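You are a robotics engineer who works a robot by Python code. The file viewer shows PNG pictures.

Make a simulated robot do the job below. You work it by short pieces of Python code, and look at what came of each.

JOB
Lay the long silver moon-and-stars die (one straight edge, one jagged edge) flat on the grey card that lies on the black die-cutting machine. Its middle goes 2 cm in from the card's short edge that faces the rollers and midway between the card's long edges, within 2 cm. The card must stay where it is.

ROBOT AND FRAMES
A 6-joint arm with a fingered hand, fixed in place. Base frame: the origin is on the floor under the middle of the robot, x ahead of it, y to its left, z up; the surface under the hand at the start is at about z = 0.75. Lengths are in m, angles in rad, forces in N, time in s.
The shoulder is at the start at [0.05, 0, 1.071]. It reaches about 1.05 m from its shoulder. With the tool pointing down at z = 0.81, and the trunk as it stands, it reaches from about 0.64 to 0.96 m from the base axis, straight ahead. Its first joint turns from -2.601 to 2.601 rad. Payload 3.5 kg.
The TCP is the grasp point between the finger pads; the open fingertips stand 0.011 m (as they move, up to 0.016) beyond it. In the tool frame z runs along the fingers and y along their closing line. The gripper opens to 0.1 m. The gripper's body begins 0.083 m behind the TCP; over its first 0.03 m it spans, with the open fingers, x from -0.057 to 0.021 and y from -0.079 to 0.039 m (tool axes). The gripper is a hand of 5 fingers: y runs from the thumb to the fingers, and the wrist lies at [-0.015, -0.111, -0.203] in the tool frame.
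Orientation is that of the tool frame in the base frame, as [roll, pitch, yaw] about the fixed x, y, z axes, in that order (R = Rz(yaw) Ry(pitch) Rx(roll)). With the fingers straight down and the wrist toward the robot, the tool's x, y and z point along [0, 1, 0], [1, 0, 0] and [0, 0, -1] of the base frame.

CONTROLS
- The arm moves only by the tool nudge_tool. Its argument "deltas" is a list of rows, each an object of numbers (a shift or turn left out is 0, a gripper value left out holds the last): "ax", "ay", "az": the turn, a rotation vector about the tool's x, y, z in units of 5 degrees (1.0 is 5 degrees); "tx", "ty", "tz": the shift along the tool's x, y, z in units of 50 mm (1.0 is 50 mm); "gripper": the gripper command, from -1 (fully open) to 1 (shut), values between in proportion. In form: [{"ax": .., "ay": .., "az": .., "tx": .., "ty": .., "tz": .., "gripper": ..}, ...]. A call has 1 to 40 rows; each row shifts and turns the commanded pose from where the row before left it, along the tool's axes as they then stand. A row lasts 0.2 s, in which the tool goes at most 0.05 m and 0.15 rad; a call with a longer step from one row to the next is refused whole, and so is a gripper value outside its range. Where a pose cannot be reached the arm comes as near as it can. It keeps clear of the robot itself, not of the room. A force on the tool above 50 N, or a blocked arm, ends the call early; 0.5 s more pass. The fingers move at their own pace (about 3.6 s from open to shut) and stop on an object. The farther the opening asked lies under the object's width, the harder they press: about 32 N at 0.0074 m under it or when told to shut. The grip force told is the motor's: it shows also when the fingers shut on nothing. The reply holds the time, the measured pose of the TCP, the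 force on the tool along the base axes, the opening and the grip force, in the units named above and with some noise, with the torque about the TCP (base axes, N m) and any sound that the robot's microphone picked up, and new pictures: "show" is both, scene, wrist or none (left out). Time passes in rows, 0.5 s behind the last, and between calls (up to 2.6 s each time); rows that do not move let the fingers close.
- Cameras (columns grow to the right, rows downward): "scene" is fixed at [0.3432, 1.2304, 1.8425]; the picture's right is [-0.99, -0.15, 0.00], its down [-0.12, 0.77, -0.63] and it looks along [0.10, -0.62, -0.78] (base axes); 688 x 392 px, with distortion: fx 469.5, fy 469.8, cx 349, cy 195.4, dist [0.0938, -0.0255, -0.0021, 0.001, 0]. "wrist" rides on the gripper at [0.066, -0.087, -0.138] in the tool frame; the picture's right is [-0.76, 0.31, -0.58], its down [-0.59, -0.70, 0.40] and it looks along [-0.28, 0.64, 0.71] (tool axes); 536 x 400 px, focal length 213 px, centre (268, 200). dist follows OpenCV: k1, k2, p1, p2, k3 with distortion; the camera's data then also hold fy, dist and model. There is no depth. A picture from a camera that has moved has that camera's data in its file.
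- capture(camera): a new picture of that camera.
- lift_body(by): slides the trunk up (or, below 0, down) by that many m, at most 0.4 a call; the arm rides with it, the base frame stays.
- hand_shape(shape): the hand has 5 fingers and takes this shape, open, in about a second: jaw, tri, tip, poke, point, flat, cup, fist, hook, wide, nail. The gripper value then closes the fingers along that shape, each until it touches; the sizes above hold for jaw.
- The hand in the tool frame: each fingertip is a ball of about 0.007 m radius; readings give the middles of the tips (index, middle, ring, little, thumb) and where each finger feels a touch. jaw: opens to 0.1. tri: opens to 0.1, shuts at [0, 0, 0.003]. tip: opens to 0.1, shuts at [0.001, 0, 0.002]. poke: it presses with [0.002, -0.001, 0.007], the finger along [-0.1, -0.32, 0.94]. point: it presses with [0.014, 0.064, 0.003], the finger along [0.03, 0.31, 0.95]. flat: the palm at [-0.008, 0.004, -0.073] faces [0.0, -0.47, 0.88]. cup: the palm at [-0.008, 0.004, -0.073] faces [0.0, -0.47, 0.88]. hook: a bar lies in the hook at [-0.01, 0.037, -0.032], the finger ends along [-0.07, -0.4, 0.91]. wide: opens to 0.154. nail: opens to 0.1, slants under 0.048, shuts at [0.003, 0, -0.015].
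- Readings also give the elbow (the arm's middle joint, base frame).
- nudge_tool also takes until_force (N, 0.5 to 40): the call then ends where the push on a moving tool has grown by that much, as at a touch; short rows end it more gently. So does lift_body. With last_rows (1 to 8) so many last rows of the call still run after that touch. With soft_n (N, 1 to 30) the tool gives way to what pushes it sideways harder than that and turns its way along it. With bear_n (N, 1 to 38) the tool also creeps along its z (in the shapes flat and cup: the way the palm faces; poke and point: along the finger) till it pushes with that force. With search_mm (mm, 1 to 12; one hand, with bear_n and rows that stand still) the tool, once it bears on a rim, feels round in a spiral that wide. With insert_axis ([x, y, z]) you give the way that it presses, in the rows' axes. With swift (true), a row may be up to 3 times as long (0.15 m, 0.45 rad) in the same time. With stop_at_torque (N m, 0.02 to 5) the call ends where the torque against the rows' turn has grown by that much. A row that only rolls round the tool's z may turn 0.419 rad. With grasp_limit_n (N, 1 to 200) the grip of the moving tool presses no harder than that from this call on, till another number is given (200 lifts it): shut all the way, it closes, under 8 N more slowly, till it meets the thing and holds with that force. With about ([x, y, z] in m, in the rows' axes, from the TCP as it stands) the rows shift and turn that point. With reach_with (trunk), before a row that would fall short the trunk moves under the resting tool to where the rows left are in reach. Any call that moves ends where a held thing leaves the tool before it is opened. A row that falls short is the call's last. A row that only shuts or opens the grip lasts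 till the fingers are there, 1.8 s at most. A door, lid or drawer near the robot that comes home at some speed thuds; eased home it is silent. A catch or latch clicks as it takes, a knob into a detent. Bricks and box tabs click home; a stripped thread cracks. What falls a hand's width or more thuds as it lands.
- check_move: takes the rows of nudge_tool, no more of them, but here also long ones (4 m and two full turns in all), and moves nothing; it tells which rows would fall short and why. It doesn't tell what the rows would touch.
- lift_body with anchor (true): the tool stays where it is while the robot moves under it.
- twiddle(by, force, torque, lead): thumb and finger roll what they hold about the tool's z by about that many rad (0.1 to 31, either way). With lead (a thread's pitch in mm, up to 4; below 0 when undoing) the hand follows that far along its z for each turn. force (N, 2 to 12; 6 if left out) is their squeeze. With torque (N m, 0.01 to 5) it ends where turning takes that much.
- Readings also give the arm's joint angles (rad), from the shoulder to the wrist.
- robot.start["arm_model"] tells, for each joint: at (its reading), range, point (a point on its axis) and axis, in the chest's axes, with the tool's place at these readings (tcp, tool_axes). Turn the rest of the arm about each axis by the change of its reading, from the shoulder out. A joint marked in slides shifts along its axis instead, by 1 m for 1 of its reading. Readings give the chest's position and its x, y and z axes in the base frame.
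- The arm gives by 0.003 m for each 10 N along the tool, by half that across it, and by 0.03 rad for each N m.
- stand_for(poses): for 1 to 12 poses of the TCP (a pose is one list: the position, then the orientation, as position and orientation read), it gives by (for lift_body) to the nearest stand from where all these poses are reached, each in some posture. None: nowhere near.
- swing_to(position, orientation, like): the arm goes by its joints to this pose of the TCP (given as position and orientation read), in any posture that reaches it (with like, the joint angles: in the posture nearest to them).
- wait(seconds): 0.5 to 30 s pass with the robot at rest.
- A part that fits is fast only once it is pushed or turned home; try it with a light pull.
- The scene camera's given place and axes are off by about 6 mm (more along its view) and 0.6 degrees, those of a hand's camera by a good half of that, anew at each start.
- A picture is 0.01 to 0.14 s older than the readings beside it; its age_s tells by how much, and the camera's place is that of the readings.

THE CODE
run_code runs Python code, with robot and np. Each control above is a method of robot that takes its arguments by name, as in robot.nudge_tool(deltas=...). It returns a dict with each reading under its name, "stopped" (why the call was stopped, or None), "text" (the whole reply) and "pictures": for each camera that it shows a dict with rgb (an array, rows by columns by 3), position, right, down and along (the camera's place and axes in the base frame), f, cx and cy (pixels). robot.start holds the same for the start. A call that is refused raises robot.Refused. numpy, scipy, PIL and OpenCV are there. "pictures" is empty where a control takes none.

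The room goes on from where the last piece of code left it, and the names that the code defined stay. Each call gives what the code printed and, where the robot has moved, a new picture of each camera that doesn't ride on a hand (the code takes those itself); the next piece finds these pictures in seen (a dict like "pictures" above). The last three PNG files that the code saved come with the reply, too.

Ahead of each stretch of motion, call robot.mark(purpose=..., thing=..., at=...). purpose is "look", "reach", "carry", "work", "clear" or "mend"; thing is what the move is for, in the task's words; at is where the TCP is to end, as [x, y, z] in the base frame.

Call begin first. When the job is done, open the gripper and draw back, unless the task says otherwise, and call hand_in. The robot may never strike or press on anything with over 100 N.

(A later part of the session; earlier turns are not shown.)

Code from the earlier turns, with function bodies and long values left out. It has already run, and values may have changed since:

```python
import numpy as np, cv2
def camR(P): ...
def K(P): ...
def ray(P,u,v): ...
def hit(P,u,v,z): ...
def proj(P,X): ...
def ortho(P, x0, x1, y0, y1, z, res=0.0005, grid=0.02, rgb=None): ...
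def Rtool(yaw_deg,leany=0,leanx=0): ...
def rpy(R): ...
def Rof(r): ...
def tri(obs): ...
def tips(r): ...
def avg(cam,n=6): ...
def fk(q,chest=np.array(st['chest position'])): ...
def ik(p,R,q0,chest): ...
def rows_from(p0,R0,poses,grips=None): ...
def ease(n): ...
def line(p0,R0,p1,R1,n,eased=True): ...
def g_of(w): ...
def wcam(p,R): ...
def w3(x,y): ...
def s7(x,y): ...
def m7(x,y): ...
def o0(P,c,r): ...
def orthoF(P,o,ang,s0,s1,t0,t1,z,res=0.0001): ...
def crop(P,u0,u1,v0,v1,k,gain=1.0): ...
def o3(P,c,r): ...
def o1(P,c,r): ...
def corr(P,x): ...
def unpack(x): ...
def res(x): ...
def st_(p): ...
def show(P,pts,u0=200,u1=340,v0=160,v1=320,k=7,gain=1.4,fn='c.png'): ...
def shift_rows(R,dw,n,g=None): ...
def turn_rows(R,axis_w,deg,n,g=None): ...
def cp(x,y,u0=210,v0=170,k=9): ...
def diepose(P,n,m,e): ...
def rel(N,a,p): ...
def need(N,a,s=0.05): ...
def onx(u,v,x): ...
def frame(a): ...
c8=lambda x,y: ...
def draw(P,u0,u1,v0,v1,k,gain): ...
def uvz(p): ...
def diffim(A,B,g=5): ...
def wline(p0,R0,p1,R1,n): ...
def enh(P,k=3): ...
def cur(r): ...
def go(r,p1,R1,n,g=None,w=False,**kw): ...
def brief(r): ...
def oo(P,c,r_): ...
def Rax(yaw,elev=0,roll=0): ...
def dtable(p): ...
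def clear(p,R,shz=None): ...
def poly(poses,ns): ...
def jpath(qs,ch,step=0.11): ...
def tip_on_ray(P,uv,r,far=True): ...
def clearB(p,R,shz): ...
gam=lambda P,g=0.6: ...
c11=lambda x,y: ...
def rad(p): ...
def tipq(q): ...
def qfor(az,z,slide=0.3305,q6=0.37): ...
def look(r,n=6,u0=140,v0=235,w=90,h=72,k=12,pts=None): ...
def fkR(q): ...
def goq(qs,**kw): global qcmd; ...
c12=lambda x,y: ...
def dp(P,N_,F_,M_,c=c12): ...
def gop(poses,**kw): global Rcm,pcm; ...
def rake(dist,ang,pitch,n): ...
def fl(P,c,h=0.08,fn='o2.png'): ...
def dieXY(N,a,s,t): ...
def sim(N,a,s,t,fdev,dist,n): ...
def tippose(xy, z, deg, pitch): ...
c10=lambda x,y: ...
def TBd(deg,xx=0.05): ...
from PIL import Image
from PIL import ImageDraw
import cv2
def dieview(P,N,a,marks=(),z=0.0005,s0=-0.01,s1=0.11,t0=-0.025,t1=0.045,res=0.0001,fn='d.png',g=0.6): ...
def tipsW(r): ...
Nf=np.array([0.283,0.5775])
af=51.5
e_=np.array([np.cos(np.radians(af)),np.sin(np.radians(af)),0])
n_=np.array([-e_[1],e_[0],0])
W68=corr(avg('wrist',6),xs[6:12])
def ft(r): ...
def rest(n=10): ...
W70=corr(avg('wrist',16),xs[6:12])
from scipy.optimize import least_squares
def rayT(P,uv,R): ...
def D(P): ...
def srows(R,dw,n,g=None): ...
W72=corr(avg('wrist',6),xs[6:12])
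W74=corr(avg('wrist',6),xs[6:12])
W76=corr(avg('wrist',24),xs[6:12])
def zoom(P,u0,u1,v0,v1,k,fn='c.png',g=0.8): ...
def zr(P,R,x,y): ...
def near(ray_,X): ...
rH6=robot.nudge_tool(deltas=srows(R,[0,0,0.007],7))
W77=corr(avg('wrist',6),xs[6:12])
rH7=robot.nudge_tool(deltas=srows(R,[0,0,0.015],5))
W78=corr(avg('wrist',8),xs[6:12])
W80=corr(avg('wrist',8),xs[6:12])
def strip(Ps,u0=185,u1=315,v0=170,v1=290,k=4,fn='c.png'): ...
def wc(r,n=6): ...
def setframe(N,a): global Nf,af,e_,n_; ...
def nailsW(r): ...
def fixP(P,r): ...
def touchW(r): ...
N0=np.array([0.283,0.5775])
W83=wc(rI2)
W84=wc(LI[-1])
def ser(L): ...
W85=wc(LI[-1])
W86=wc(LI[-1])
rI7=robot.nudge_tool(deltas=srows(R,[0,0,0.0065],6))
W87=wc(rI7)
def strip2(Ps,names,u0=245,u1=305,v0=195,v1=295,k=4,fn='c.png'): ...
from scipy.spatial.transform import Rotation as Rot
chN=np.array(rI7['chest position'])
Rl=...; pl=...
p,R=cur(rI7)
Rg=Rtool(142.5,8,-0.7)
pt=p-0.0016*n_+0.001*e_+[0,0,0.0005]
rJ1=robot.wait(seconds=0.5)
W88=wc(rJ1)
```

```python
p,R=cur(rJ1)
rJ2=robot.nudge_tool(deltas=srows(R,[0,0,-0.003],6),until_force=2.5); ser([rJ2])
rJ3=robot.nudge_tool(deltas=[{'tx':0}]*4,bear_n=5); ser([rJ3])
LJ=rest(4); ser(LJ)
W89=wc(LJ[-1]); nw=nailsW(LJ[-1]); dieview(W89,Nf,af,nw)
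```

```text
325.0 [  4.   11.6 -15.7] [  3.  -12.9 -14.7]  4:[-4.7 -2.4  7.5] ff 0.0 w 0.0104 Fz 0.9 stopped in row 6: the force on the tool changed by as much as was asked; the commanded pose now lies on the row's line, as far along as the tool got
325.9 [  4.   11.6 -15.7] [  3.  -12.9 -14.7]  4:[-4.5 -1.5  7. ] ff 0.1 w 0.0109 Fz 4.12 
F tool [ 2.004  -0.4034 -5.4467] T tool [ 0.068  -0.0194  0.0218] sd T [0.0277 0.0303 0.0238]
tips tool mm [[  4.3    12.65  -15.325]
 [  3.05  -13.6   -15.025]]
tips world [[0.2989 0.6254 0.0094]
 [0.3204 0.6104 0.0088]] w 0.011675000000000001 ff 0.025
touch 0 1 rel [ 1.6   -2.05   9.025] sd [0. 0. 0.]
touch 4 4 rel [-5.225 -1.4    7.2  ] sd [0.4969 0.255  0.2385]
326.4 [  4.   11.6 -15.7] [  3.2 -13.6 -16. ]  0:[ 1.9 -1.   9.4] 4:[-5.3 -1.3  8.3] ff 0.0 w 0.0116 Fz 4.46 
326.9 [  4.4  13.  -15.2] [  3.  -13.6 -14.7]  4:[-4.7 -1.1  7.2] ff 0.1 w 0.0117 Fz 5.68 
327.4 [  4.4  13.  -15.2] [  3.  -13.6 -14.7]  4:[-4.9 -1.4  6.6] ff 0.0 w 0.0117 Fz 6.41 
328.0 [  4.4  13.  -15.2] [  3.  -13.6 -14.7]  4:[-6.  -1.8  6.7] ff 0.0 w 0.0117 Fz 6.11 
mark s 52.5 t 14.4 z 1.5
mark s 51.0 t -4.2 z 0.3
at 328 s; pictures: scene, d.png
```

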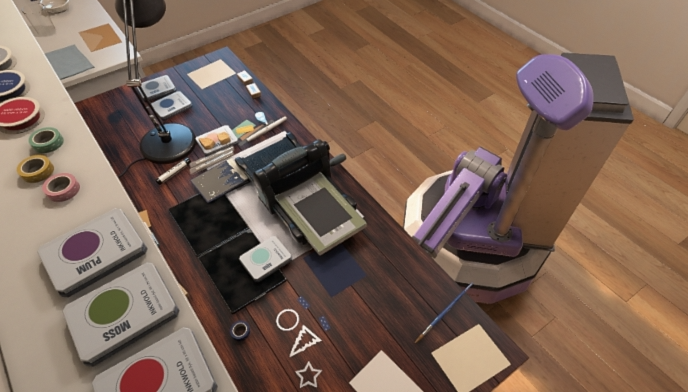

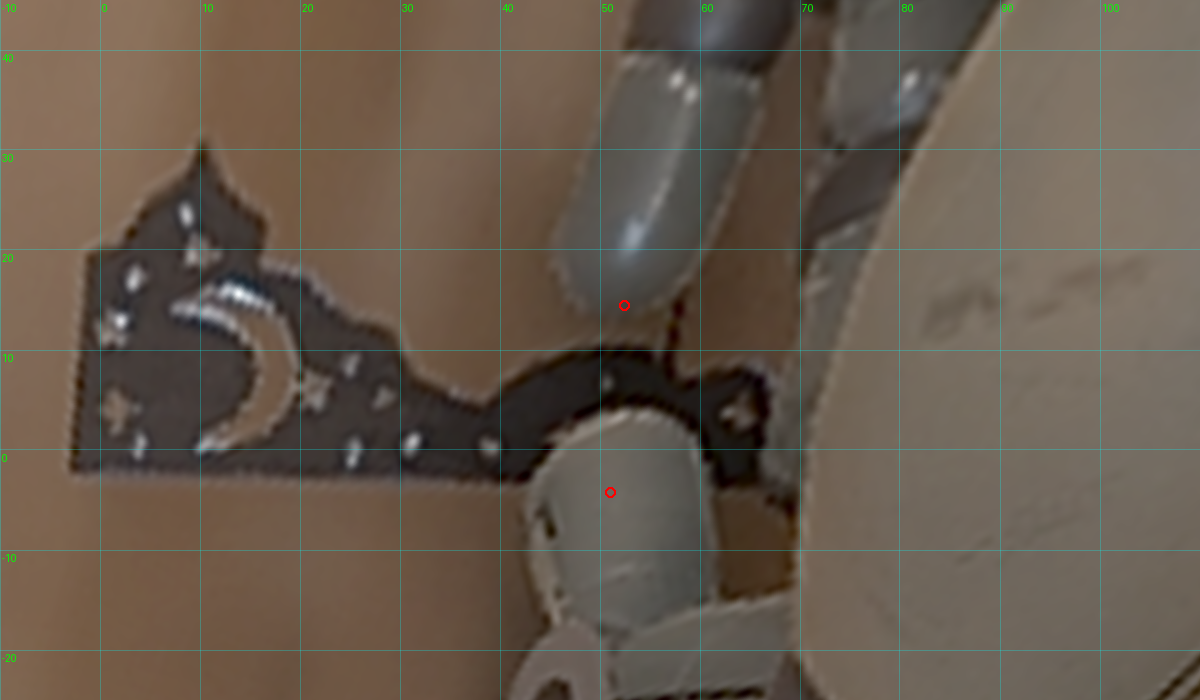

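```python
rJ4=robot.nudge_tool(deltas=[{'tx':0}]*2+[{'gripper':g_of(0.0076)}]+[{'tx':0}]*4,bear_n=8,grasp_limit_n=1.5)
LJ=rest(4); ser([rJ4]+LJ)
W90=wc(LJ[-1]); nw=nailsW(LJ[-1]); dieview(W90,Nf,af,nw)
```

```text
F tool [ 0.2155 -1.5033 -7.0988] T tool [0.0245 0.0051 0.0135] sd T [0.0158 0.0109 0.0308]
tips tool mm [[  4.3  11.  -14.9]
 [  2.7 -12.4 -15.8]]
tips world [[0.3007 0.6259 0.0073]
 [0.3203 0.613  0.0078]] w 0.0088 ff 1.5250000000000001
touch 0 4 rel [-0.2  -1.75  6.85] sd [0.3162 0.522  0.2062]
touch 4 4 rel [-3.775 -0.225  7.125] sd [0.2385 0.7013 0.5761]
329.5 [  4.3  11.  -14.9] [  2.7 -12.4 -15.8]  0:[-0.3 -2.9  6.9] 4:[-3.5 -0.5  7.9] ff 1.5 w 0.0089 Fz 6.82 
330.0 [  4.3  11.  -14.9] [  2.7 -12.4 -15.8]  0:[-0.6 -2.3  7. ] 4:[-4.1 -1.   7.7] ff 1.1 w 0.0088 Fz 7.29 
330.5 [  4.3  11.  -14.9] [  2.7 -12.4 -15.8]  0:[ 0.  -2.   6.6] 4:[-3.6  0.7  7.5] ff 2.1 w 0.0088 Fz 6.73 
331.0 [  4.3  11.  -14.9] [  2.7 -12.4 -15.8]  0:[-0.4 -0.9  6.7] 4:[-3.5  0.2  6.2] ff 0.9 w 0.0088 Fz 6.75 
331.6 [  4.3  11.  -14.9] [  2.7 -12.4 -15.8]  0:[ 0.2 -1.8  7.1] 4:[-3.9 -0.8  7.1] ff 2.0 w 0.0088 Fz 7.44 
mark s 53.8 t 12.8 z -0.6
mark s 53.2 t -2.8 z -0.5
at 332 s; pictures: scene, d.png
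```

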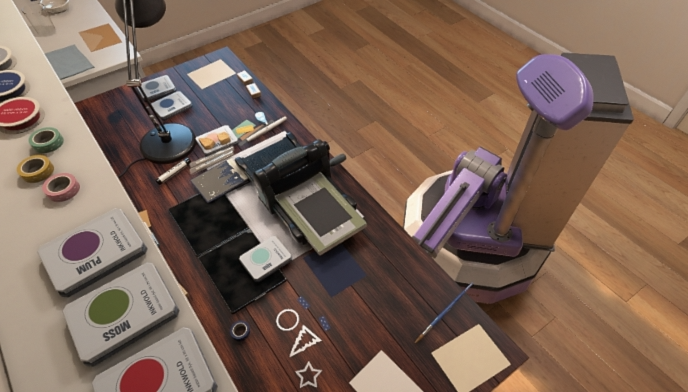

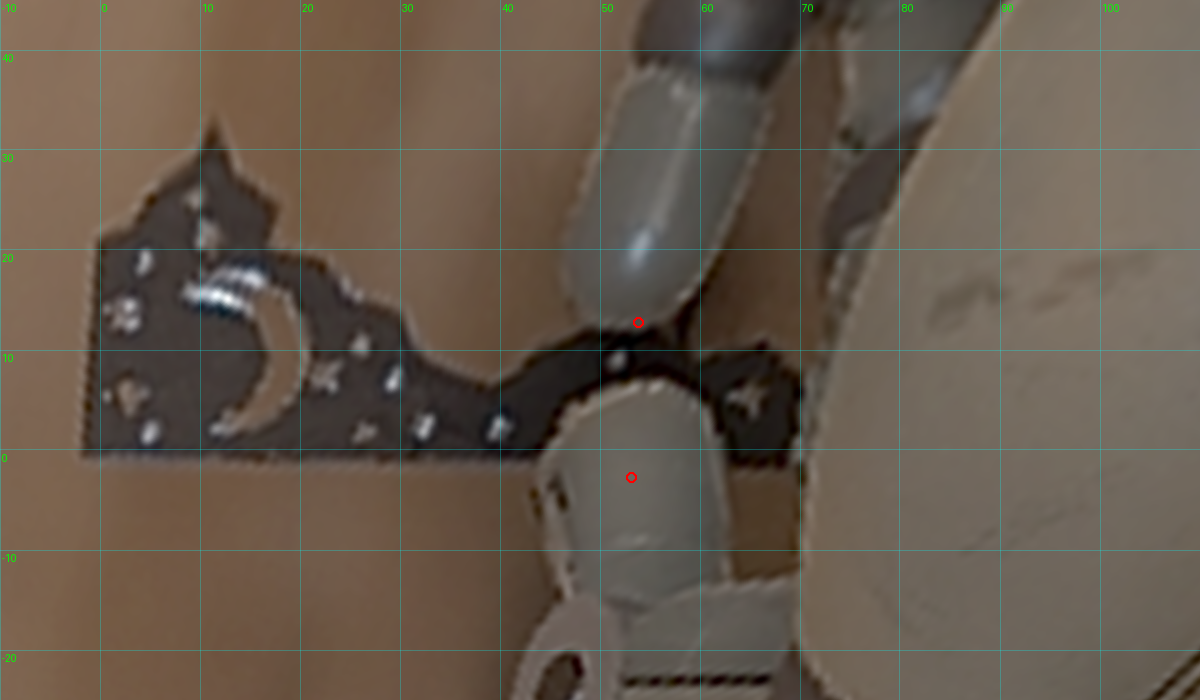

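```python
from scipy import ndimage as ndi
def gray(P): return np.float32(P['rgb'])@np.array([0.6,0.35,0.05],np.float32)
def camP(P): return np.array([P['right'],P['down'],P['along']],float),np.array(P['position'],float)
def samp(G,uv): return ndi.map_coordinates(G,[uv[:,1],uv[:,0]],order=1,mode='nearest')
# template from W89 (flat on the floor)
Nt=np.r_[Nf,0.0005]-0.003*e_-0.0022*n_; at=af-1.3
Rt=Rot.from_euler('z',at,degrees=True).as_matrix()
res=0.00025
Sg,Tg=np.meshgrid(np.arange(-0.004,0.066,res),np.arange(-0.004,0.038,res))
Xd=np.c_[Sg.ravel(),Tg.ravel(),np.zeros(Sg.size)]
T0=samp(gray(W89),proj(W89,Nt+Xd@Rt.T)).reshape(Sg.shape)
poly=np.array([(0,0),(1,21.5),(4,22.5),(10,29),(12.4,33.5),(14.5,29),(19,25.5),(18.5,21),(23,20.3),(26.5,16),(31.5,15),(34,10),(41,7.7),(46,12),(53,14),(58,13),(61,10),(66,12),(66,0)])/1000
mk=np.zeros(Sg.shape,np.uint8); cv2.fillPoly(mk,[np.int32((poly+0.004)/res)],1)
din=ndi.distance_transform_edt(mk)*res; dout=ndi.distance_transform_edt(1-mk)*res
band=(np.maximum(din,dout)<0.0016)&((Sg<0.043)|((Sg<0.049)&(Tg>0.008)))
Xb=Xd[band.ravel()]
def norm_local(vals):
    A=np.zeros(Sg.shape); A[band]=vals; Wg=ndi.gaussian_filter(band*1.0,14)
    m=ndi.gaussian_filter(A,14)/np.maximum(Wg,1e-6); B=np.zeros(Sg.shape); B[band]=(vals-m[band])**2
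    s=np.sqrt(ndi.gaussian_filter(B,14)/np.maximum(Wg,1e-6)); return (vals-m[band])/s[band]
def fitdie(P,N_,R_,blur=(1.5,0.6),free=(0,1,2,3,4,5)):
    x=np.zeros(6); c0=np.array([0.025,0.012,0]); free=list(free)
    for b in blur:
        G=ndi.gaussian_filter(gray(P),b); ref=norm_local(samp(ndi.gaussian_filter(gray(W89),b),proj(W89,Nt+Xb@Rt.T)))
        def pose(y):
            z=x.copy(); z[free]=y
            Rn=R_@Rot.from_rotvec(z[3:]*0.03).as_matrix(); return N_+R_@(c0+z[:3]/1000)-Rn@c0,Rn
        def f(y):
            Nn,Rn=pose(y); return norm_local(samp(G,proj(P,Nn+Xb@Rn.T)))-ref
        def jac(y): return np.array([(f(y+0.05*np.eye(len(y))[i])-f(y-0.05*np.eye(len(y))[i]))/0.1 for i in range(len(y))]).T
        o=least_squares(f,x[free],jac=jac,loss='soft_l1',f_scale=0.2,max_nfev=25); x[free]=o.x
    Nn,Rn=pose(o.x); return Nn,Rn,np.std(o.fun)
def Rz(a): return Rot.from_euler('z',a,degrees=True).as_matrix()
def at_(N,a,s,t,z=0.0005): return np.r_[N,z]+Rz(a)@np.array([s,t,0])/1000
cases=[('W89',W89,Nt,at),('W88',W88,at_(Nf,af,-2,-1.5),at),('W90',W90,at_(Nf,af,-2,-0.8),af-0.7),('W87',W87,at_(Nf,af,-2.5,-2.2),at),('W86',W86,at_(Nf,af,-1.6,-0.3),at),('W85',W85,at_(Nf,af,-2,-1),at),('W84',W84,at_(Nf,af,0,0),af),
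('W74',W74,at_(N0,51.5,-0.3,-6),53.8),('W76',W76,at_(N0,51.5,-0.3,-6.2),53.8),('W77',fixP(W77,rH6),at_(N0,51.5,0.3,-8.3,0.003),55.8),('W78',fixP(W78,rH7),at_(N0,51.5,0,-8.8,0.018),55),('W68',W68,at_(N0,51.5,0.3,-1.3),51.5),('W70',W70,at_(N0,51.5,0.3,-4.8),53.3)]
fits={}
for nm,P_,N_,a_ in cases:
    Nn,Rn,sd=fitdie(P_,N_,Rz(a_)); fits[nm]=(Nn,Rn)
    print(nm,'lobe-up %.1f far-end-up %.1f yaw %.2f'%(np.degrees(np.arcsin(Rn[2,1])),np.degrees(np.arcsin(Rn[2,0])),np.degrees(np.arctan2(Rn[1,0],Rn[0,0]))),'z at (53,0) %.1f'%((Nn+Rn@[0.053,0,0])[2]*1000),'sd %.2f'%sd)
```

```text
W89 lobe-up 0.0 far-end-up 0.0 yaw 57.90 z at (53,0) 0.5 sd 0.00
W88 lobe-up 0.1 far-end-up -0.2 yaw 57.96 z at (53,0) 0.1 sd 0.18
W90 lobe-up 0.1 far-end-up 0.2 yaw 58.20 z at (53,0) 0.5 sd 0.20
W87 lobe-up 0.5 far-end-up -0.1 yaw 57.73 z at (53,0) -1.0 sd 0.19
W86 lobe-up 0.6 far-end-up 0.3 yaw 57.54 z at (53,0) 1.2 sd 0.19
W85 lobe-up 0.1 far-end-up 0.2 yaw 57.38 z at (53,0) -0.2 sd 0.18
W84 lobe-up 0.6 far-end-up 0.1 yaw 59.23 z at (53,0) -0.9 sd 0.17
W74 lobe-up -0.3 far-end-up -0.1 yaw 53.83 z at (53,0) 1.1 sd 0.18
W76 lobe-up -0.2 far-end-up -0.5 yaw 54.57 z at (53,0) 1.9 sd 0.19
W77 lobe-up 2.8 far-end-up 0.4 yaw 55.41 z at (53,0) 3.1 sd 0.22
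W78 lobe-up 3.7 far-end-up 1.0 yaw 53.98 z at (53,0) 17.5 sd 0.27
W68 lobe-up -0.9 far-end-up -0.6 yaw 52.00 z at (53,0) -0.2 sd 0.20
W70 lobe-up -0.3 far-end-up -0.5 yaw 53.81 z at (53,0) 0.5 sd 0.18
at 332 s; pictures: none, as the robot has not moved
```

```python
def circfit(P,c,rad,a0,a1):
    im=np.float32(P['rgb']); 
    best=None
    th=np.radians(np.linspace(a0,a1,40))
    L=ndi.gaussian_filter(np.log(im[...,2]+10),0.5)
    def sc(cx,cy):
        pi=np.c_[cx+(rad-0.8)*np.cos(th),cy+(rad-0.8)*np.sin(th)]; po=np.c_[cx+(rad+0.8)*np.cos(th),cy+(rad+0.8)*np.sin(th)]
        return np.tanh((samp(L,pi)-samp(L,po))*3).mean()
    g=np.arange(-7,7.01,0.5); S_=np.array([[sc(c[0]+dx,c[1]+dy) for dx in g] for dy in g]); j,i=np.unravel_index(S_.argmax(),S_.shape); c=(c[0]+g[i],c[1]+g[j])
    g=np.arange(-0.6,0.61,0.1); S_=np.array([[sc(c[0]+dx,c[1]+dy) for dx in g] for dy in g]); j,i=np.unravel_index(S_.argmax(),S_.shape)
    return np.array([c[0]+g[i],c[1]+g[j]])
def fingers_on_die(P,Nn,Rn,h=0.0075):
    out=[]
    for c,rad,a0,a1 in (((280,221),7.6,20,190),((275,245),10.5,-150,-20)):
        uv=circfit(P,c,rad,a0,a1); Rc,o=camP(P)
        d=Rc.T@np.array([(uv[0]-P['cx'])/P['f'],(uv[1]-P['cy'])/P['f'],1]); od=Rn.T@(o-Nn); dd=Rn.T@d
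        X=od+dd*(h-od[2])/dd[2]; out.append((uv,X[:2]*1000))
    return out
for nm,P_,N_,a_ in cases:
    Nn,Rn=fits[nm]
    if nm not in ('W77','W78'): Nn,Rn,sd=fitdie(P_,N_,Rz(a_),free=(0,1,2,5))
    (ui,xi),(ut,xt)=fingers_on_die(P_,Nn,Rn)
    print(nm,'index px',ui,'s,t %.1f %.1f'%tuple(xi),' thumb px',ut,'s,t %.1f %.1f'%tuple(xt),'sep %.1f'%(xi[1]-xt[1]),'cam h %.1f'%((Rn.T@(camP(P_)[1]-Nn))[2]*1000))
```

```text
W89 index px [283.6 219.7] s,t 54.0 19.6  thumb px [273.8 245.9] s,t 50.9 -5.6 sep 25.2 cam h 136.3
W88 index px [282.  221.2] s,t 53.4 18.4  thumb px [273.5 245.9] s,t 51.2 -5.1 sep 23.5 cam h 137.5
W90 index px [281.4 222.5] s,t 52.4 14.9  thumb px [274.7 244. ] s,t 50.9 -4.9 sep 19.8 cam h 134.9
W87 index px [280.2 223.7] s,t 51.0 17.8  thumb px [275.1 242.6] s,t 51.0 0.5 sep 17.3 cam h 137.9
W86 index px [283.9 221.7] s,t 52.0 18.0  thumb px [277.2 240.2] s,t 50.5 0.3 sep 17.6 cam h 134.6
W85 index px [281.4 222.4] s,t 50.3 16.0  thumb px [275.7 243.3] s,t 50.3 -2.9 sep 18.9 cam h 135.8
W84 index px [281.  220.8] s,t 50.5 15.3  thumb px [274.4 246. ] s,t 49.7 -7.7 sep 23.0 cam h 135.0
W74 index px [281.3 222.2] s,t 57.3 16.4  thumb px [274.  244.4] s,t 55.4 -5.1 sep 21.5 cam h 125.9
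W76 index px [280.2 222.6] s,t 55.9 14.1  thumb px [274.9 243.3] s,t 55.2 -5.0 sep 19.1 cam h 124.4
W77 index px [280.4 223. ] s,t 56.6 14.9  thumb px [274.8 243.7] s,t 55.9 -3.7 sep 18.6 cam h 130.0
W78 index px [277.3 221.1] s,t 53.2 14.6  thumb px [273.8 243.5] s,t 55.4 -4.1 sep 18.6 cam h 131.6
W68 index px [282.1 220.2] s,t 56.9 19.5  thumb px [273.  246.5] s,t 56.5 -6.2 sep 25.7 cam h 126.7
W70 index px [281.4 218.6] s,t 54.8 21.8  thumb px [279.2 237.4] s,t 57.4 5.5 sep 16.3 cam h 122.9
at 332 s; pictures: none, as the robot has not moved
```

```python
rr0=LJ[-1]; p,R=cur(rr0); q0=np.array(rr0['joint angles'])
def seg1(p,R,n=19):
    poses=[]
    w0=p+R@np.array([-0.015,-0.111,-0.203]); sh=np.array([0.049,0,chN[2]])
    R1=Rtool(172,-86,0); p1=np.array([0.03,0.635,0.45]); w1=p1+R1@np.array([-0.015,-0.111,-0.203])
    rv=Rot.from_matrix(R1@R.T).as_rotvec()
    vr=np.array([0.0,0.45,0.9]+[1]*11+[0.7,0.4,0.15,0,0]); fr=np.cumsum(vr)/vr.sum()
    vt=np.array([0.2,0.5,0.8]+[1]*12+[0.85,0.65,0.4,0.15]); ftr=np.cumsum(vt)/vt.sum()
    for a,b in zip(fr,ftr):
        Rk=Rot.from_rotvec(rv*a).as_matrix()@R
        pk=p+(p1-p)*np.array([b**1.6,b**1.6,1-(1-b)**1.3])
        poses.append((pk,Rk))
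    return poses
poses=seg1(p,R); q=q0
for pk,Rk in poses:
    q=ik(pk,Rk,q,chN); print(pk,Rk[:,2],q,'err %.4f'%np.linalg.norm(fk(q,chN)[0]-pk),'clr %.3f'%clear(pk,Rk))
rows=rows_from(p,R,poses)
print(max(np.linalg.norm([r_.get(k_,0) for k_ in('tx','ty','tz')]) for r_ in rows),max(np.linalg.norm([r_.get(k_,0) for k_ in('ax','ay','az')]) for r_ in rows)*np.radians(5))
print(robot.check_move(deltas=rows)['text'])
print([round(clear(poses[-1][0]+[0,0,dz],poses[-1][1]),3) for dz in np.arange(0,0.41,0.05)])
```

```text
[ 0.3104  0.621  -0.0005] [-0.0877 -0.1036 -0.9907] [-0.9987  1.1563  0.      0.2811  0.69   -1.304  -1.6816] err 0.0000 clr 0.184
[0.3087 0.6211 0.0185] [-0.0656 -0.0546 -0.9964] [-0.9987  1.1748  0.      0.2642  0.7032 -1.2868 -1.7175] err 0.0000 clr 0.184
[0.304  0.6213 0.0485] [-0.0229  0.0448 -0.9987] [-0.9998  1.2015 -0.      0.2341  0.7351 -1.2455 -1.7968] err 0.0000 clr 0.182
[0.2956 0.6218 0.0852] [ 0.0213  0.156  -0.9875] [-1.0047  1.2349  0.      0.1997  0.7751 -1.2026 -1.8824] err 0.0000 clr 0.178
[0.2849 0.6223 0.1212] [ 0.0614  0.2663 -0.9619] [-1.0124  1.2666  0.      0.1668  0.8205 -1.1596 -1.9701] err 0.0000 clr 0.173
[0.2721 0.6229 0.1562] [ 0.0969  0.374  -0.9223] [-1.0231  1.2967 -0.      0.1354  0.8711 -1.1167 -2.0606] err 0.0000 clr 0.165
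[0.2575 0.6237 0.1903] [ 0.1272  0.4775 -0.8694] [-1.037   1.3248  0.      0.1058  0.9269 -1.0739 -2.1546] err 0.0000 clr 0.157
[0.2412 0.6245 0.2234] [ 0.1518  0.5752 -0.8038] [-1.0542  1.3509  0.      0.0782  0.9878 -1.0313 -2.2531] err 0.0000 clr 0.148
[0.2233 0.6254 0.2554] [ 0.1703  0.6654 -0.7268] [-1.0752  1.3745  0.      0.0528  1.0541 -0.9891 -2.357 ] err 0.0000 clr 0.137
[0.2039 0.6263 0.2862] [ 0.1825  0.747  -0.6393] [-1.1003  1.3956 -0.      0.0298  1.126  -0.9475 -2.4676] err 0.0000 clr 0.123
[0.1831 0.6274 0.3157] [ 0.1881  0.8184 -0.5429] [-1.1297  1.4137 -0.      0.0093  1.204  -0.907  -2.5862] err 0.0000 clr 0.110
[0.1609 0.6285 0.3438] [ 0.1871  0.8788 -0.439 ] [-1.1637  1.4286  0.     -0.0084  1.2886 -0.8684 -2.7143] err 0.0000 clr 0.099
[0.1375 0.6296 0.3703] [ 0.1794  0.927  -0.3293] [-1.2021  1.4399 -0.     -0.0231  1.3805 -0.8328 -2.8536] err 0.0000 clr 0.092
[0.1128 0.6309 0.3949] [ 0.1653  0.9624 -0.2153] [-1.245   1.4472  0.     -0.0345  1.4799 -0.8019 -3.0055] err 0.0000 clr 0.090
[0.0868 0.6322 0.4171] [ 0.1516  0.9793 -0.134 ] [-1.2951  1.4635  0.     -0.0431  1.5413 -0.767  -3.0992] err 0.0000 clr 0.094
[0.0638 0.6333 0.4336] [ 0.1425  0.9859 -0.0873] [-1.3429  1.4818  0.     -0.0488  1.5692 -0.7296 -3.1421] err 0.0000 clr 0.094
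[0.0457 0.6342 0.4441] [ 0.1388  0.9879 -0.0698] [-1.3831  1.4985 -0.     -0.0522  1.5699 -0.6935 -3.1438] err 0.0000 clr 0.097
[0.0343 0.6348 0.4489] [ 0.1388  0.9879 -0.0698] [-1.4097  1.5097  0.     -0.054   1.5577 -0.6671 -3.1259] err 0.0000 clr 0.101
[0.03  0.635 0.45 ] [ 0.1388  0.9879 -0.0698] [-1.4198  1.5122  0.     -0.0545  1.5549 -0.657  -3.1215] err 0.0000 clr 0.103
0.754004810167398 0.124731032466586
would fall short: row 12, 13, 14, 15, 17 (row 12: joint 3 at its end (1 is at the shoulder); short by 0.024 m and 0.087 rad; no clear posture reaches the last pose from here; it does with the tool turned by [-0.367, 0.07, 0.367] rad about the base axes; with reach_with the robot looks for a place from which the rows are in reach)
fingertips at the last pose, as now bent (base frame): [[0.018, 0.62, 0.445], [0.039, 0.597, 0.459], [0.043, 0.589, 0.474], [0.041, 0.582, 0.485], [0.04, 0.616, 0.446]]
[np.float64(0.103), np.float64(0.103), np.float64(0.103), np.float64(0.097), np.float64(0.086), np.float64(0.06), np.float64(0.057), np.float64(0.072), np.float64(0.109)]
at 332 s; pictures: scene
```

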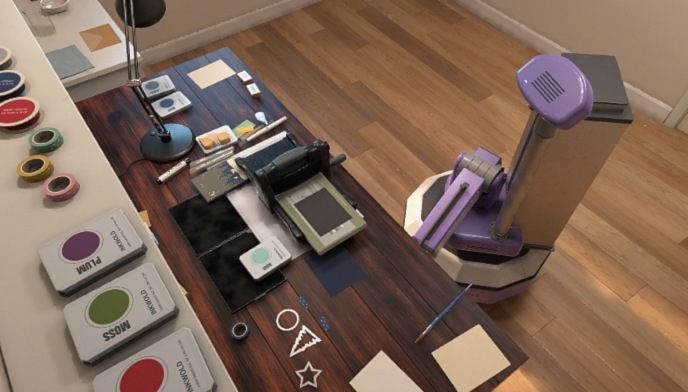

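```python
nd=Rtool(0,8,0).T@np.array([0,0,-1.0]); print('die normal in tool',nd)
from scipy.optimize import brentq
def qend(q6): return np.array([-1.63,1.12,0,0.012,0.2,q6,-1.1])
q6e=brentq(lambda x:(fk(qend(x),chN)[1]@nd)[2]-np.sin(np.radians(2)),0,1.6); qE1=qend(q6e); print(qE1,fk(qE1,chN)[:2])
def prof(n,a,b,ramp=2.5):
    t=np.arange(1,n+1)-0.5; vv=np.clip(np.minimum((t-a)/ramp,(b-t)/ramp),0,1); return np.cumsum(vv)/vv.sum()
def seg1j(q0,n=19):
    F=np.c_[prof(n,3,19,4),prof(n,0,19),prof(n,0,19),prof(n,-1,14),prof(n,0,17),prof(n,0,17),prof(n,0,17)]
    Q=q0+(qE1-q0)*F; Q[:,1]+=0.03*np.sin(np.pi*np.clip(np.arange(1,n+1)/12,0,1))
    return Q,[fk(q,chN)[:2] for q in Q]
Q,poses=seg1j(q0)
for q,(pk,Rk) in zip(Q,poses): print(pk,'n_z %.2f'%(Rk@nd)[2],q,'clr %.3f'%clear(pk,Rk),'ends',round((pk+Rk@[0.053,0,0])[2],3),round((pk+Rk@[-0.046,0,-0.014])[2],3))
rows=rows_from(*fk(q0,chN)[:2],poses)
def mx(rows): return max(np.linalg.norm([r_.get(k_,0) for k_ in('tx','ty','tz')]) for r_ in rows),max(np.linalg.norm([r_.get(k_,0) for k_ in('ax','ay','az')]) for r_ in rows)*np.radians(5)
print(mx(rows))
print(robot.check_move(deltas=rows)['text'])
print([round(float(clear(poses[-1][0]+[0,0,dz],poses[-1][1])),3) for dz in np.arange(0,0.41,0.05)])
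```

```text
die normal in tool [-0.1392  0.      0.9903]
[-1.63    1.12    0.      0.012   0.2     0.8195 -1.1   ] (array([0.0607, 0.6656, 0.3391]), array([[-0.5855, -0.5896,  0.5564],
       [ 0.332 ,  0.4517,  0.8281],
       [-0.7396,  0.6696, -0.0687]]))
[0.3097 0.6184 0.0013] n_z -1.00 [-1.      1.1554  0.      0.2699  0.6882 -1.266  -1.6799] clr 0.185 ends 0.007 0.01
[0.3161 0.6152 0.009 ] n_z -0.99 [-1.      1.1617  0.      0.248   0.6679 -1.1791 -1.6558] clr 0.191 ends 0.011 0.021
[0.3339 0.6177 0.0154] n_z -0.98 [-1.      1.1662  0.      0.2262  0.634  -1.0343 -1.6155] clr 0.200 ends 0.012 0.032
[0.3483 0.6205 0.0254] n_z -0.95 [-1.0066  1.1693  0.      0.2043  0.6001 -0.8895 -1.5752] clr 0.208 ends 0.016 0.047
[0.3546 0.6256 0.0388] n_z -0.90 [-1.0263  1.1706  0.      0.1825  0.5662 -0.7447 -1.535 ] clr 0.208 ends 0.023 0.066
[0.3518 0.6331 0.0555] n_z -0.85 [-1.0591  1.1699  0.      0.1606  0.5323 -0.5998 -1.4947] clr 0.200 ends 0.034 0.087
[0.3392 0.6425 0.0751] n_z -0.79 [-1.105   1.1672  0.      0.1388  0.4984 -0.455  -1.4544] clr 0.183 ends 0.049 0.11
[0.3203 0.6515 0.0977] n_z -0.72 [-1.1575  1.1625  0.      0.1169  0.4645 -0.3102 -1.4141] clr 0.162 ends 0.066 0.136
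[0.2991 0.6576 0.1229] n_z -0.64 [-1.21    1.1561  0.      0.095   0.4305 -0.1653 -1.3739] clr 0.143 ends 0.088 0.164
[0.2756 0.6607 0.1508] n_z -0.56 [-1.2625  1.1482  0.      0.0732  0.3966 -0.0205 -1.3336] clr 0.125 ends 0.112 0.194
[0.2498 0.6604 0.1811] n_z -0.47 [-1.315   1.1392  0.      0.0513  0.3627  0.1243 -1.2933] clr 0.108 ends 0.14 0.225
[0.2219 0.6564 0.2137] n_z -0.37 [-1.3675  1.1298  0.      0.0295  0.3288  0.2691 -1.253 ] clr 0.093 ends 0.171 0.257
[0.1935 0.6582 0.2499] n_z -0.27 [-1.42    1.1281  0.      0.0164  0.2949  0.414  -1.2128] clr 0.076 ends 0.207 0.293
[0.1634 0.6628 0.2836] n_z -0.16 [-1.4725  1.1264  0.      0.012   0.261   0.5588 -1.1725] clr 0.063 ends 0.241 0.324
[0.1306 0.6658 0.3158] n_z -0.05 [-1.525   1.1247  0.      0.012   0.2271  0.7036 -1.1322] clr 0.051 ends 0.275 0.354
[0.1001 0.6655 0.3346] n_z 0.01 [-1.5709  1.123   0.      0.012   0.2068  0.7905 -1.1081] clr 0.050 ends 0.295 0.37
[0.0781 0.6652 0.34  ] n_z 0.04 [-1.6037  1.1213  0.      0.012   0.2     0.8195 -1.1   ] clr 0.058 ends 0.301 0.375
[0.065  0.6655 0.3394] n_z 0.04 [-1.6234  1.1203  0.      0.012   0.2     0.8195 -1.1   ] clr 0.065 ends 0.3 0.374
[0.0607 0.6656 0.3391] n_z 0.03 [-1.63    1.12    0.      0.012   0.2     0.8195 -1.1   ] clr 0.068 ends 0.3 0.374
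(np.float64(0.921446604748535), np.float64(0.1529151479776982))
every row is in reach
fingertips at the last pose, as now bent (base frame): [[0.045, 0.659, 0.341], [0.055, 0.626, 0.336], [0.062, 0.612, 0.343], [0.063, 0.603, 0.352], [0.059, 0.647, 0.326]]
[0.068, 0.068, 0.068, 0.068, 0.068, 0.068, 0.063, 0.032, 0.023]
at 332 s; pictures: scene
```

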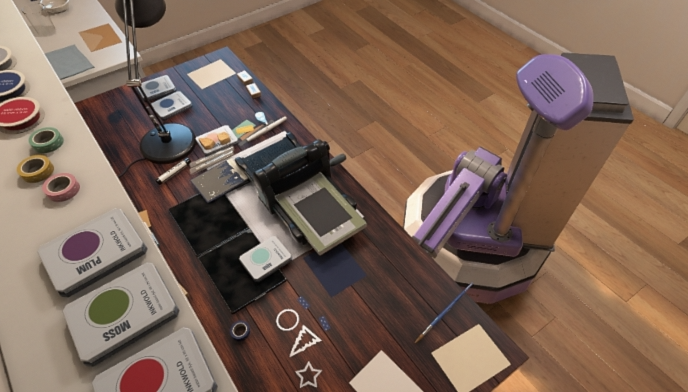

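```python
def qend(x): return np.array([-1.46,1.47,0,0.012,x,-0.9,-2.75])
xe=brentq(lambda x:(fk(qend(x),chN)[1]@nd)[2]-np.sin(np.radians(2)),0.8,2.2); qE1=qend(xe); print(qE1,fk(qE1,chN)[:2])
DP=np.array([[0.053,-0.005,0],[0.041,0.029,-0.002],[-0.046,-0.005,-0.014],[-0.044,0.029,-0.014]])
def dclear(pk,Rk): return float(np.min(dtable(pk+DP@Rk.T)))
def seg1j(q0,n=18):
    F=np.c_[prof(n,3,n,4),prof(n,0,n),prof(n,0,n),prof(n,-1,14),prof(n,0,14,2),prof(n,0,14,2),prof(n,0,14,2)]
    Q=q0+(qE1-q0)*F
    return Q,[fk(q,chN)[:2] for q in Q]
Q,poses=seg1j(q0)
for q,(pk,Rk) in zip(Q,poses): print(pk,'n_z %.2f'%(Rk@nd)[2],q,'clr %.3f %.3f'%(clear(pk,Rk),dclear(pk,Rk)),'low',round((pk+DP@Rk.T)[:,2].min(),3))
rows=rows_from(*fk(q0,chN)[:2],poses)
print(mx(rows))
print(robot.check_move(deltas=rows)['text'])
print([(round(float(clear(poses[-1][0]+[0,0,dz],poses[-1][1])),3),round(dclear(poses[-1][0]+[0,0,dz],poses[-1][1]),3)) for dz in np.arange(0,0.41,0.05)])
# second leg: from the raised trunk to over the table's edge
chH=chN+[0,0,0.4]
Rl=Rtool(128,8,-0.7); pl=np.array([0.222,0.598,0.757])
qL=ik(pl,Rl,np.array([-1.1,1.6,0,0.1,0.6,-1.5,-1.3]),chH); print(qL)
def seg2j(qa,qb,ch_,n=17):
    F=np.c_[prof(n,1,13),prof(n,0,9),prof(n,0,n),prof(n,6,n),prof(n,2,n,2),prof(n,2,n,2),prof(n,2,n,2)]
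    Q=qa+(qb-qa)*F
    return Q,[fk(q,ch_)[:2] for q in Q]
Q2,poses2=seg2j(qE1,qL,chH)
for q,(pk,Rk) in zip(Q2,poses2): print(pk,'in %.3f'%((pk[0]+pk[1]-0.781)/1.414),'n_z %.2f'%(Rk@nd)[2],'clr %.3f %.3f'%(clear(pk,Rk),dclear(pk,Rk)),'low',round((pk+DP@Rk.T)[:,2].min(),3))
print(mx(rows_from(*fk(qE1,chH)[:2],poses2)))
```

```text
Traceback (most recent call last):
  File "code142", line 3, in <module>
    xe=brentq(lambda x:(fk(qend(x),chN)[1]@nd)[2]-np.sin(np.radians(2)),0.8,2.2); qE1=qend(xe); print(qE1,fk(qE1,chN)[:2])
ValueError: f(a) and f(b) must have different signs
at 332 s; pictures: none, as the robot has not moved
```

```python
for q7 in (-2.2,-2.5,-2.75):
  for q6 in (-0.3,-0.5,-0.7):
    print(q7,q6,[ '%.2f'%(fk(np.array([-1.46,1.55,0,0.012,q5,q6,q7]),chN)[1]@nd)[2] for q5 in (0.6,0.9,1.2,1.5,1.8,2.1)])
```

```text
-2.2 -0.3 ['-0.07', '-0.20', '-0.31', '-0.40', '-0.45', '-0.47']
-2.2 -0.5 ['-0.22', '-0.31', '-0.38', '-0.41', '-0.41', '-0.38']
-2.2 -0.7 ['-0.37', '-0.43', '-0.45', '-0.43', '-0.37', '-0.28']
-2.5 -0.3 ['0.09', '-0.02', '-0.14', '-0.24', '-0.33', '-0.38']
-2.5 -0.5 ['-0.06', '-0.14', '-0.21', '-0.26', '-0.28', '-0.29']
-2.5 -0.7 ['-0.22', '-0.26', '-0.28', '-0.27', '-0.24', '-0.19']
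-2.75 -0.3 ['0.21', '0.12', '0.01', '-0.09', '-0.19', '-0.28']
-2.75 -0.5 ['0.05', '-0.00', '-0.06', '-0.11', '-0.15', '-0.18']
-2.75 -0.7 ['-0.11', '-0.13', '-0.13', '-0.12', '-0.11', '-0.08']
at 332 s; pictures: none, as the robot has not moved
```

```python
def qend(x): return np.array([-1.56,1.5,0,0.012,0.75,-0.35,x])
xe=brentq(lambda x:(fk(qend(x),chN)[1]@nd)[2]-np.sin(np.radians(1)),-2.9,-2.0); qE1=qend(xe); print(qE1,fk(qE1,chN)[:2])
DP=np.array([[0.053,-0.005,0],[0.041,0.029,-0.002],[-0.046,-0.005,-0.014],[-0.044,0.029,-0.014]])
def dclear(pk,Rk): return float(np.min(dtable(pk+DP@Rk.T)))
def seg1j(q0,n=19):
    F=np.c_[prof(n,3,n,4),prof(n,0,n-2),prof(n,0,n),prof(n,-1,14),prof(n,0,14,2),prof(n,0,14,2),prof(n,0,14,2)]
    Q=q0+(qE1-q0)*F
    return Q,[fk(q,chN)[:2] for q in Q]
Q,poses=seg1j(q0)
for q,(pk,Rk) in zip(Q,poses): print(pk,'n_z %.2f'%(Rk@nd)[2],q,'clr %.3f %.3f'%(clear(pk,Rk),dclear(pk,Rk)),'low',round((pk+DP@Rk.T)[:,2].min(),3))
rows=rows_from(*fk(q0,chN)[:2],poses)
print(mx(rows))
print(robot.check_move(deltas=rows)['text'])
print([(round(float(clear(poses[-1][0]+[0,0,dz],poses[-1][1])),3),round(dclear(poses[-1][0]+[0,0,dz],poses[-1][1]),3)) for dz in np.arange(0,0.41,0.05)])
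chH=chN+[0,0,0.4]
Rl=Rtool(128,8,-0.7); pl=np.array([0.222,0.598,0.757])
qL=ik(pl,Rl,np.array([-1.1,1.6,0,0.1,0.6,-1.5,-1.3]),chH); print(qL)
def seg2j(qa,qb,ch_,n=19):
    F=np.c_[prof(n,0,12),prof(n,0,9),prof(n,0,n),prof(n,8,n),prof(n,2,n,2),prof(n,2,n,2),prof(n,2,n,2)]
    Q=qa+(qb-qa)*F
    return Q,[fk(q,ch_)[:2] for q in Q]
Q2,poses2=seg2j(qE1,qL,chH)
for q,(pk,Rk) in zip(Q2,poses2): print(pk,'in %.3f'%((pk[0]+pk[1]-0.781)/1.414),'n_z %.2f'%(Rk@nd)[2],'clr %.3f %.3f'%(clear(pk,Rk),dclear(pk,Rk)),'low',round((pk+DP@Rk.T)[:,2].min(),3))
print(mx(rows_from(*fk(qE1,chH)[:2],poses2)))
```

```text
[-1.56    1.5     0.      0.012   0.75   -0.35   -2.6183] (array([0.0377, 0.7086, 0.3909]), array([[ 0.3121, -0.8721,  0.3769],
       [-0.2395,  0.3117,  0.9195],
       [-0.9194, -0.3773, -0.1116]]))
[0.3073 0.6174 0.0006] n_z -1.00 [-1.      1.1528  0.      0.2699  0.6961 -1.2753 -1.7074] clr 0.185 1.352 low 0.006
[0.3107 0.6179 0.0161] n_z -0.99 [-1.      1.1673  0.      0.248   0.6996 -1.2163 -1.7655] clr 0.187 1.345 low 0.016
[0.3206 0.6252 0.0385] n_z -0.96 [-1.      1.1914  0.      0.2262  0.7042 -1.1375 -1.8431] clr 0.189 1.341 low 0.032
[0.3272 0.6328 0.0628] n_z -0.92 [-1.0058  1.2155  0.      0.2043  0.7087 -1.0587 -1.9206] clr 0.189 1.337 low 0.05
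[0.3264 0.6423 0.0889] n_z -0.86 [-1.0233  1.2396  0.      0.1825  0.7133 -0.98   -1.9981] clr 0.181 1.334 low 0.069
[0.3178 0.6534 0.1166] n_z -0.79 [-1.0525  1.2637  0.      0.1606  0.7179 -0.9012 -2.0756] clr 0.167 1.333 low 0.091
[0.301  0.6656 0.146 ] n_z -0.71 [-1.0933  1.2878  0.      0.1388  0.7225 -0.8225 -2.1532] clr 0.146 1.333 low 0.115
[0.2796 0.6767 0.1767] n_z -0.61 [-1.14    1.3119  0.      0.1169  0.7271 -0.7437 -2.2307] clr 0.124 1.334 low 0.142
[0.2575 0.6849 0.2087] n_z -0.51 [-1.1867  1.3361  0.      0.095   0.7317 -0.665  -2.3082] clr 0.104 1.333 low 0.17
[0.2349 0.69   0.2417] n_z -0.40 [-1.2333  1.3602  0.      0.0732  0.7362 -0.5862 -2.3858] clr 0.086 1.331 low 0.2
[0.2121 0.6917 0.2754] n_z -0.28 [-1.28    1.3843  0.      0.0513  0.7408 -0.5075 -2.4633] clr 0.071 1.328 low 0.232
[0.1892 0.6901 0.3096] n_z -0.16 [-1.3267  1.4084  0.      0.0295  0.7454 -0.4287 -2.5408] clr 0.057 1.324 low 0.263
[0.1651 0.6921 0.3392] n_z -0.07 [-1.3733  1.4325  0.      0.0164  0.7489 -0.3697 -2.599 ] clr 0.044 1.328 low 0.291
[0.1358 0.6976 0.3603] n_z -0.02 [-1.42    1.4566  0.      0.012   0.75   -0.35   -2.6183] clr 0.025 1.341 low 0.312
[0.1035 0.7042 0.3773] n_z -0.00 [-1.4667  1.4807  0.      0.012   0.75   -0.35   -2.6183] clr 0.016 1.360 low 0.329
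[0.0748 0.7076 0.3875] n_z 0.01 [-1.5075  1.4952  0.      0.012   0.75   -0.35   -2.6183] clr 0.024 1.376 low 0.339
[0.0542 0.7086 0.3909] n_z 0.02 [-1.5367  1.5     0.      0.012   0.75   -0.35   -2.6183] clr 0.032 1.387 low 0.342
[0.0418 0.7086 0.3909] n_z 0.02 [-1.5542  1.5     0.      0.012   0.75   -0.35   -2.6183] clr 0.040 1.394 low 0.342
[0.0377 0.7086 0.3909] n_z 0.02 [-1.56    1.5     0.      0.012   0.75   -0.35   -2.6183] clr 0.043 1.396 low 0.342
(np.float64(0.8236259860574294), np.float64(0.13900596135805152))
every row is in reach
fingertips at the last pose, as now bent (base frame): [[0.025, 0.696, 0.381], [0.034, 0.673, 0.404], [0.031, 0.667, 0.42], [0.024, 0.663, 0.429], [0.044, 0.689, 0.39]]
[(0.043, 1.396), (0.043, 1.395), (0.043, 1.395), (0.043, 1.395), (0.043, 1.395), (0.043, 1.395), (0.015, 1.395), (0.003, 1.396), (0.034, 1.4)]
[-1.0918  1.6541 -0.      0.1247  0.6491 -1.4832 -1.0953]
[0.0446 0.7092 0.7942] in -0.019 n_z 0.02 clr 0.033 1.397 low 0.746
[0.0654 0.7104 0.8042] in -0.004 n_z 0.04 clr 0.036 1.388 low 0.756
[0.0972 0.7096 0.8169] in 0.018 n_z 0.03 clr 0.044 1.373 low 0.769
[0.1229 0.7045 0.8217] in 0.033 n_z -0.03 clr 0.047 1.358 low 0.773
[0.1452 0.6962 0.8227] in 0.043 n_z -0.11 clr 0.052 1.342 low 0.774
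[0.167  0.686  0.8239] in 0.051 n_z -0.20 clr 0.058 1.325 low 0.776
[0.1881 0.6739 0.8253] in 0.057 n_z -0.28 clr 0.061 1.307 low 0.778
[0.2082 0.6592 0.8207] in 0.061 n_z -0.37 clr 0.057 1.287 low 0.775
[0.228  0.6444 0.8107] in 0.065 n_z -0.47 clr 0.047 1.268 low 0.768
[0.2489 0.6321 0.799 ] in 0.071 n_z -0.57 clr 0.035 1.252 low 0.76
[0.2595 0.6267 0.7889] in 0.074 n_z -0.66 clr 0.024 1.245 low 0.754
[0.258  0.624  0.7801] in 0.071 n_z -0.75 clr 0.014 1.243 low 0.751
[0.2508 0.6222 0.7726] in 0.065 n_z -0.82 clr 0.006 1.244 low 0.749
[0.244  0.6193 0.7665] in 0.058 n_z -0.88 clr -0.000 1.243 low 0.749
[0.2378 0.6155 0.7619] in 0.051 n_z -0.93 clr -0.005 1.242 low 0.75
[0.2322 0.6109 0.7588] in 0.044 n_z -0.97 clr -0.008 1.240 low 0.753
[0.2273 0.6058 0.7573] in 0.037 n_z -0.99 clr -0.009 1.237 low 0.758
[0.2233 0.6    0.7569] in 0.030 n_z -1.00 clr -0.009 1.234 low 0.763
[0.222 0.598 0.757] in 0.028 n_z -1.00 clr -0.008 1.233 low 0.764
(np.float64(0.6855575750477326), np.float64(0.1336569263055483))
at 332 s; pictures: scene
```

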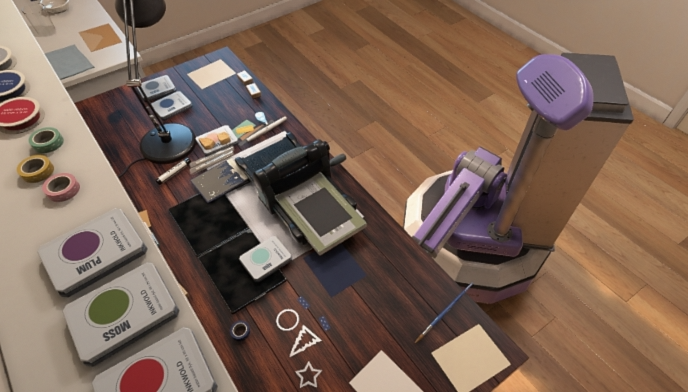

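```python
def dclear(pk,Rk): return float(min(dtable(x) for x in pk+DP@Rk.T))
def qend(x): return np.array([-1.36,1.4,0,0.015,x,-1.0,-1.6])
xe=brentq(lambda x:(fk(qend(x),chN)[1]@nd)[2]-np.sin(np.radians(1)),1.2,2.8); qE1=qend(xe); print(qE1,fk(qE1,chN)[:2])
def seg1j(q0,n=19):
    F=np.c_[prof(n,9,n,3),prof(n,8,n,3),prof(n,0,n),prof(n,-1,16),prof(n,0,15,2),prof(n,0,17,2),prof(n,0,14,2)]
    Q=q0+(qE1-q0)*F
    return Q,[fk(q,chN)[:2] for q in Q]
Q,poses=seg1j(q0)
for q,(pk,Rk) in zip(Q,poses): print(pk,'n_z %.2f'%(Rk@nd)[2],q,'clr %.3f %.3f'%(clear(pk,Rk),dclear(pk,Rk)),'low',round((pk+DP@Rk.T)[:,2].min(),3))
rows=rows_from(*fk(q0,chN)[:2],poses)
print(mx(rows))
print(robot.check_move(deltas=rows)['text'])
print([(round(float(clear(poses[-1][0]+[0,0,dz],poses[-1][1],chN[2]+dz)),3),round(dclear(poses[-1][0]+[0,0,dz],poses[-1][1]),3)) for dz in np.arange(0,0.41,0.05)])
def seg2j(qa,qb,ch_,n=19):
    F=np.c_[prof(n,2,14),prof(n,0,9),prof(n,0,n),prof(n,4,15),prof(n,3,n,3),prof(n,2,n-1,2),prof(n,2,n-1,2)]
    Q=qa+(qb-qa)*F
    return Q,[fk(q,ch_)[:2] for q in Q]
Q2,poses2=seg2j(qE1,qL,chH)
for q,(pk,Rk) in zip(Q2,poses2): print(pk,'in %.3f'%((pk[0]+pk[1]-0.781)/1.414),'n_z %.2f'%(Rk@nd)[2],'clr %.3f %.3f'%(clear(pk,Rk,chH[2]),dclear(pk,Rk)),'low',round((pk+DP@Rk.T)[:,2].min(),3))
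print(mx(rows_from(*fk(qE1,chH)[:2],poses2)))
```

```text
[-1.36    1.4     0.      0.015   2.5032 -1.     -1.6   ] (array([0.0351, 0.6389, 0.5396]), array([[-0.4967,  0.4184, -0.7604],
       [-0.6697,  0.3725,  0.6425],
       [ 0.552 ,  0.8284,  0.0952]]))
[0.2996 0.6189 0.0013] n_z -1.00 [-1.      1.148   0.      0.2718  0.7298 -1.2901 -1.6862] clr 0.179 0.195 low 0.008
[0.2795 0.622  0.0208] n_z -0.99 [-1.      1.148   0.      0.2532  0.8341 -1.2753 -1.6807] clr 0.166 0.180 low 0.027
[0.2587 0.6303 0.0467] n_z -0.97 [-1.      1.148   0.      0.2346  0.9732 -1.2557 -1.6733] clr 0.150 0.160 low 0.052
[0.2413 0.6378 0.0752] n_z -0.93 [-1.      1.148   0.      0.216   1.1123 -1.236  -1.666 ] clr 0.138 0.142 low 0.078
[0.2275 0.644  0.1058] n_z -0.88 [-1.      1.148   0.      0.1974  1.2514 -1.2163 -1.6587] clr 0.127 0.128 low 0.106
[0.2175 0.6486 0.1378] n_z -0.82 [-1.      1.148   0.      0.1788  1.3904 -1.1967 -1.6513] clr 0.118 0.118 low 0.135
[0.2112 0.6512 0.1709] n_z -0.75 [-1.      1.148   0.      0.1602  1.5295 -1.177  -1.644 ] clr 0.113 0.113 low 0.164
[0.2085 0.6517 0.2043] n_z -0.67 [-1.      1.148   0.      0.1416  1.6686 -1.1573 -1.6367] clr 0.113 0.113 low 0.194
[0.2102 0.651  0.241 ] n_z -0.58 [-1.      1.1532  0.      0.1229  1.8077 -1.1377 -1.6293] clr 0.116 0.117 low 0.226
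[0.2107 0.6509 0.2836] n_z -0.48 [-1.0086  1.169   0.      0.1043  1.9468 -1.118  -1.622 ] clr 0.119 0.121 low 0.265
[0.2035 0.6516 0.3317] n_z -0.37 [-1.0343  1.1952  0.      0.0857  2.0859 -1.0983 -1.6147] clr 0.116 0.120 low 0.309
[0.1874 0.6511 0.3813] n_z -0.26 [-1.0771  1.2268  0.      0.0671  2.225  -1.0787 -1.6073] clr 0.107 0.115 low 0.355
[0.1677 0.6472 0.4284] n_z -0.14 [-1.1286  1.2582  0.      0.0485  2.3641 -1.059  -1.6018] clr 0.098 0.114 low 0.399
[0.1452 0.6396 0.4673] n_z -0.05 [-1.18    1.2897  0.      0.0299  2.4684 -1.0393 -1.6   ] clr 0.092 0.109 low 0.435
[0.1163 0.6368 0.4924] n_z -0.02 [-1.2314  1.3213  0.      0.0187  2.5032 -1.0197 -1.6   ] clr 0.084 0.098 low 0.46
[0.0841 0.6383 0.5109] n_z -0.01 [-1.2829  1.3527  0.      0.015   2.5032 -1.0049 -1.6   ] clr 0.080 0.077 low 0.479
[0.0571 0.6396 0.5265] n_z 0.01 [-1.3257  1.379   0.      0.015   2.5032 -1.     -1.6   ] clr 0.077 0.068 low 0.495
[0.0406 0.6392 0.5363] n_z 0.01 [-1.3514  1.3947  0.      0.015   2.5032 -1.     -1.6   ] clr 0.074 0.069 low 0.505
[0.0351 0.6389 0.5396] n_z 0.02 [-1.36    1.4     0.      0.015   2.5032 -1.     -1.6   ] clr 0.074 0.070 low 0.509
(np.float64(1.0431090777435565), np.float64(0.14348218126100054))
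every row is in reach
fingertips at the last pose, as now bent (base frame): [[0.051, 0.63, 0.546], [0.063, 0.617, 0.517], [0.074, 0.619, 0.504], [0.086, 0.621, 0.498], [0.043, 0.622, 0.526]]
[(0.074, 0.07), (0.059, 0.066), (0.052, 0.062), (0.028, 0.039), (0.012, 0.022), (0.017, 0.04), (0.038, 0.07), (0.05, 0.115), (0.069, 0.163)]
[0.035  0.6386 0.9444] in -0.076 n_z 0.02 clr 0.070 0.167 low 0.914
[0.0348 0.6376 0.9587] in -0.077 n_z 0.04 clr 0.076 0.182 low 0.929
[0.0368 0.6334 0.9837] in -0.078 n_z 0.06 clr 0.086 0.208 low 0.955
[0.0403 0.6253 1.0071] in -0.082 n_z 0.08 clr 0.096 0.232 low 0.979
[0.0436 0.6185 1.0227] in -0.084 n_z 0.06 clr 0.106 0.251 low 0.998
[0.043 0.618 1.028] in -0.085 n_z -0.01 clr 0.117 0.260 low 1.007
[0.0442 0.6236 1.0265] in -0.080 n_z -0.11 clr 0.129 0.261 low 1.01
[0.0501 0.6311 1.0133] in -0.071 n_z -0.23 clr 0.137 0.251 low 1.001
[0.0611 0.6395 0.9891] in -0.057 n_z -0.35 clr 0.140 0.229 low 0.98
[0.0771 0.647  0.959 ] in -0.040 n_z -0.47 clr 0.140 0.201 low 0.952
[0.0976 0.652  0.9281] in -0.022 n_z -0.59 clr 0.139 0.173 low 0.924
[0.1227 0.6544 0.8974] in -0.003 n_z -0.69 clr 0.119 0.144 low 0.895
[0.1446 0.6547 0.8674] in 0.013 n_z -0.79 clr 0.091 0.116 low 0.867
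[0.1609 0.649  0.8385] in 0.020 n_z -0.87 clr 0.064 0.089 low 0.84
[0.1747 0.6373 0.8115] in 0.022 n_z -0.93 clr 0.040 0.063 low 0.814
[0.1907 0.6213 0.7871] in 0.022 n_z -0.97 clr 0.018 0.040 low 0.791
[0.2065 0.6073 0.7693] in 0.023 n_z -0.99 clr 0.002 0.024 low 0.775
[0.2177 0.5999 0.7599] in 0.026 n_z -1.00 clr -0.006 0.016 low 0.767
[0.222 0.598 0.757] in 0.028 n_z -1.00 clr -0.008 0.013 low 0.764
(np.float64(0.7948472504144992), np.float64(0.14628592040791147))
at 332 s; pictures: scene
```

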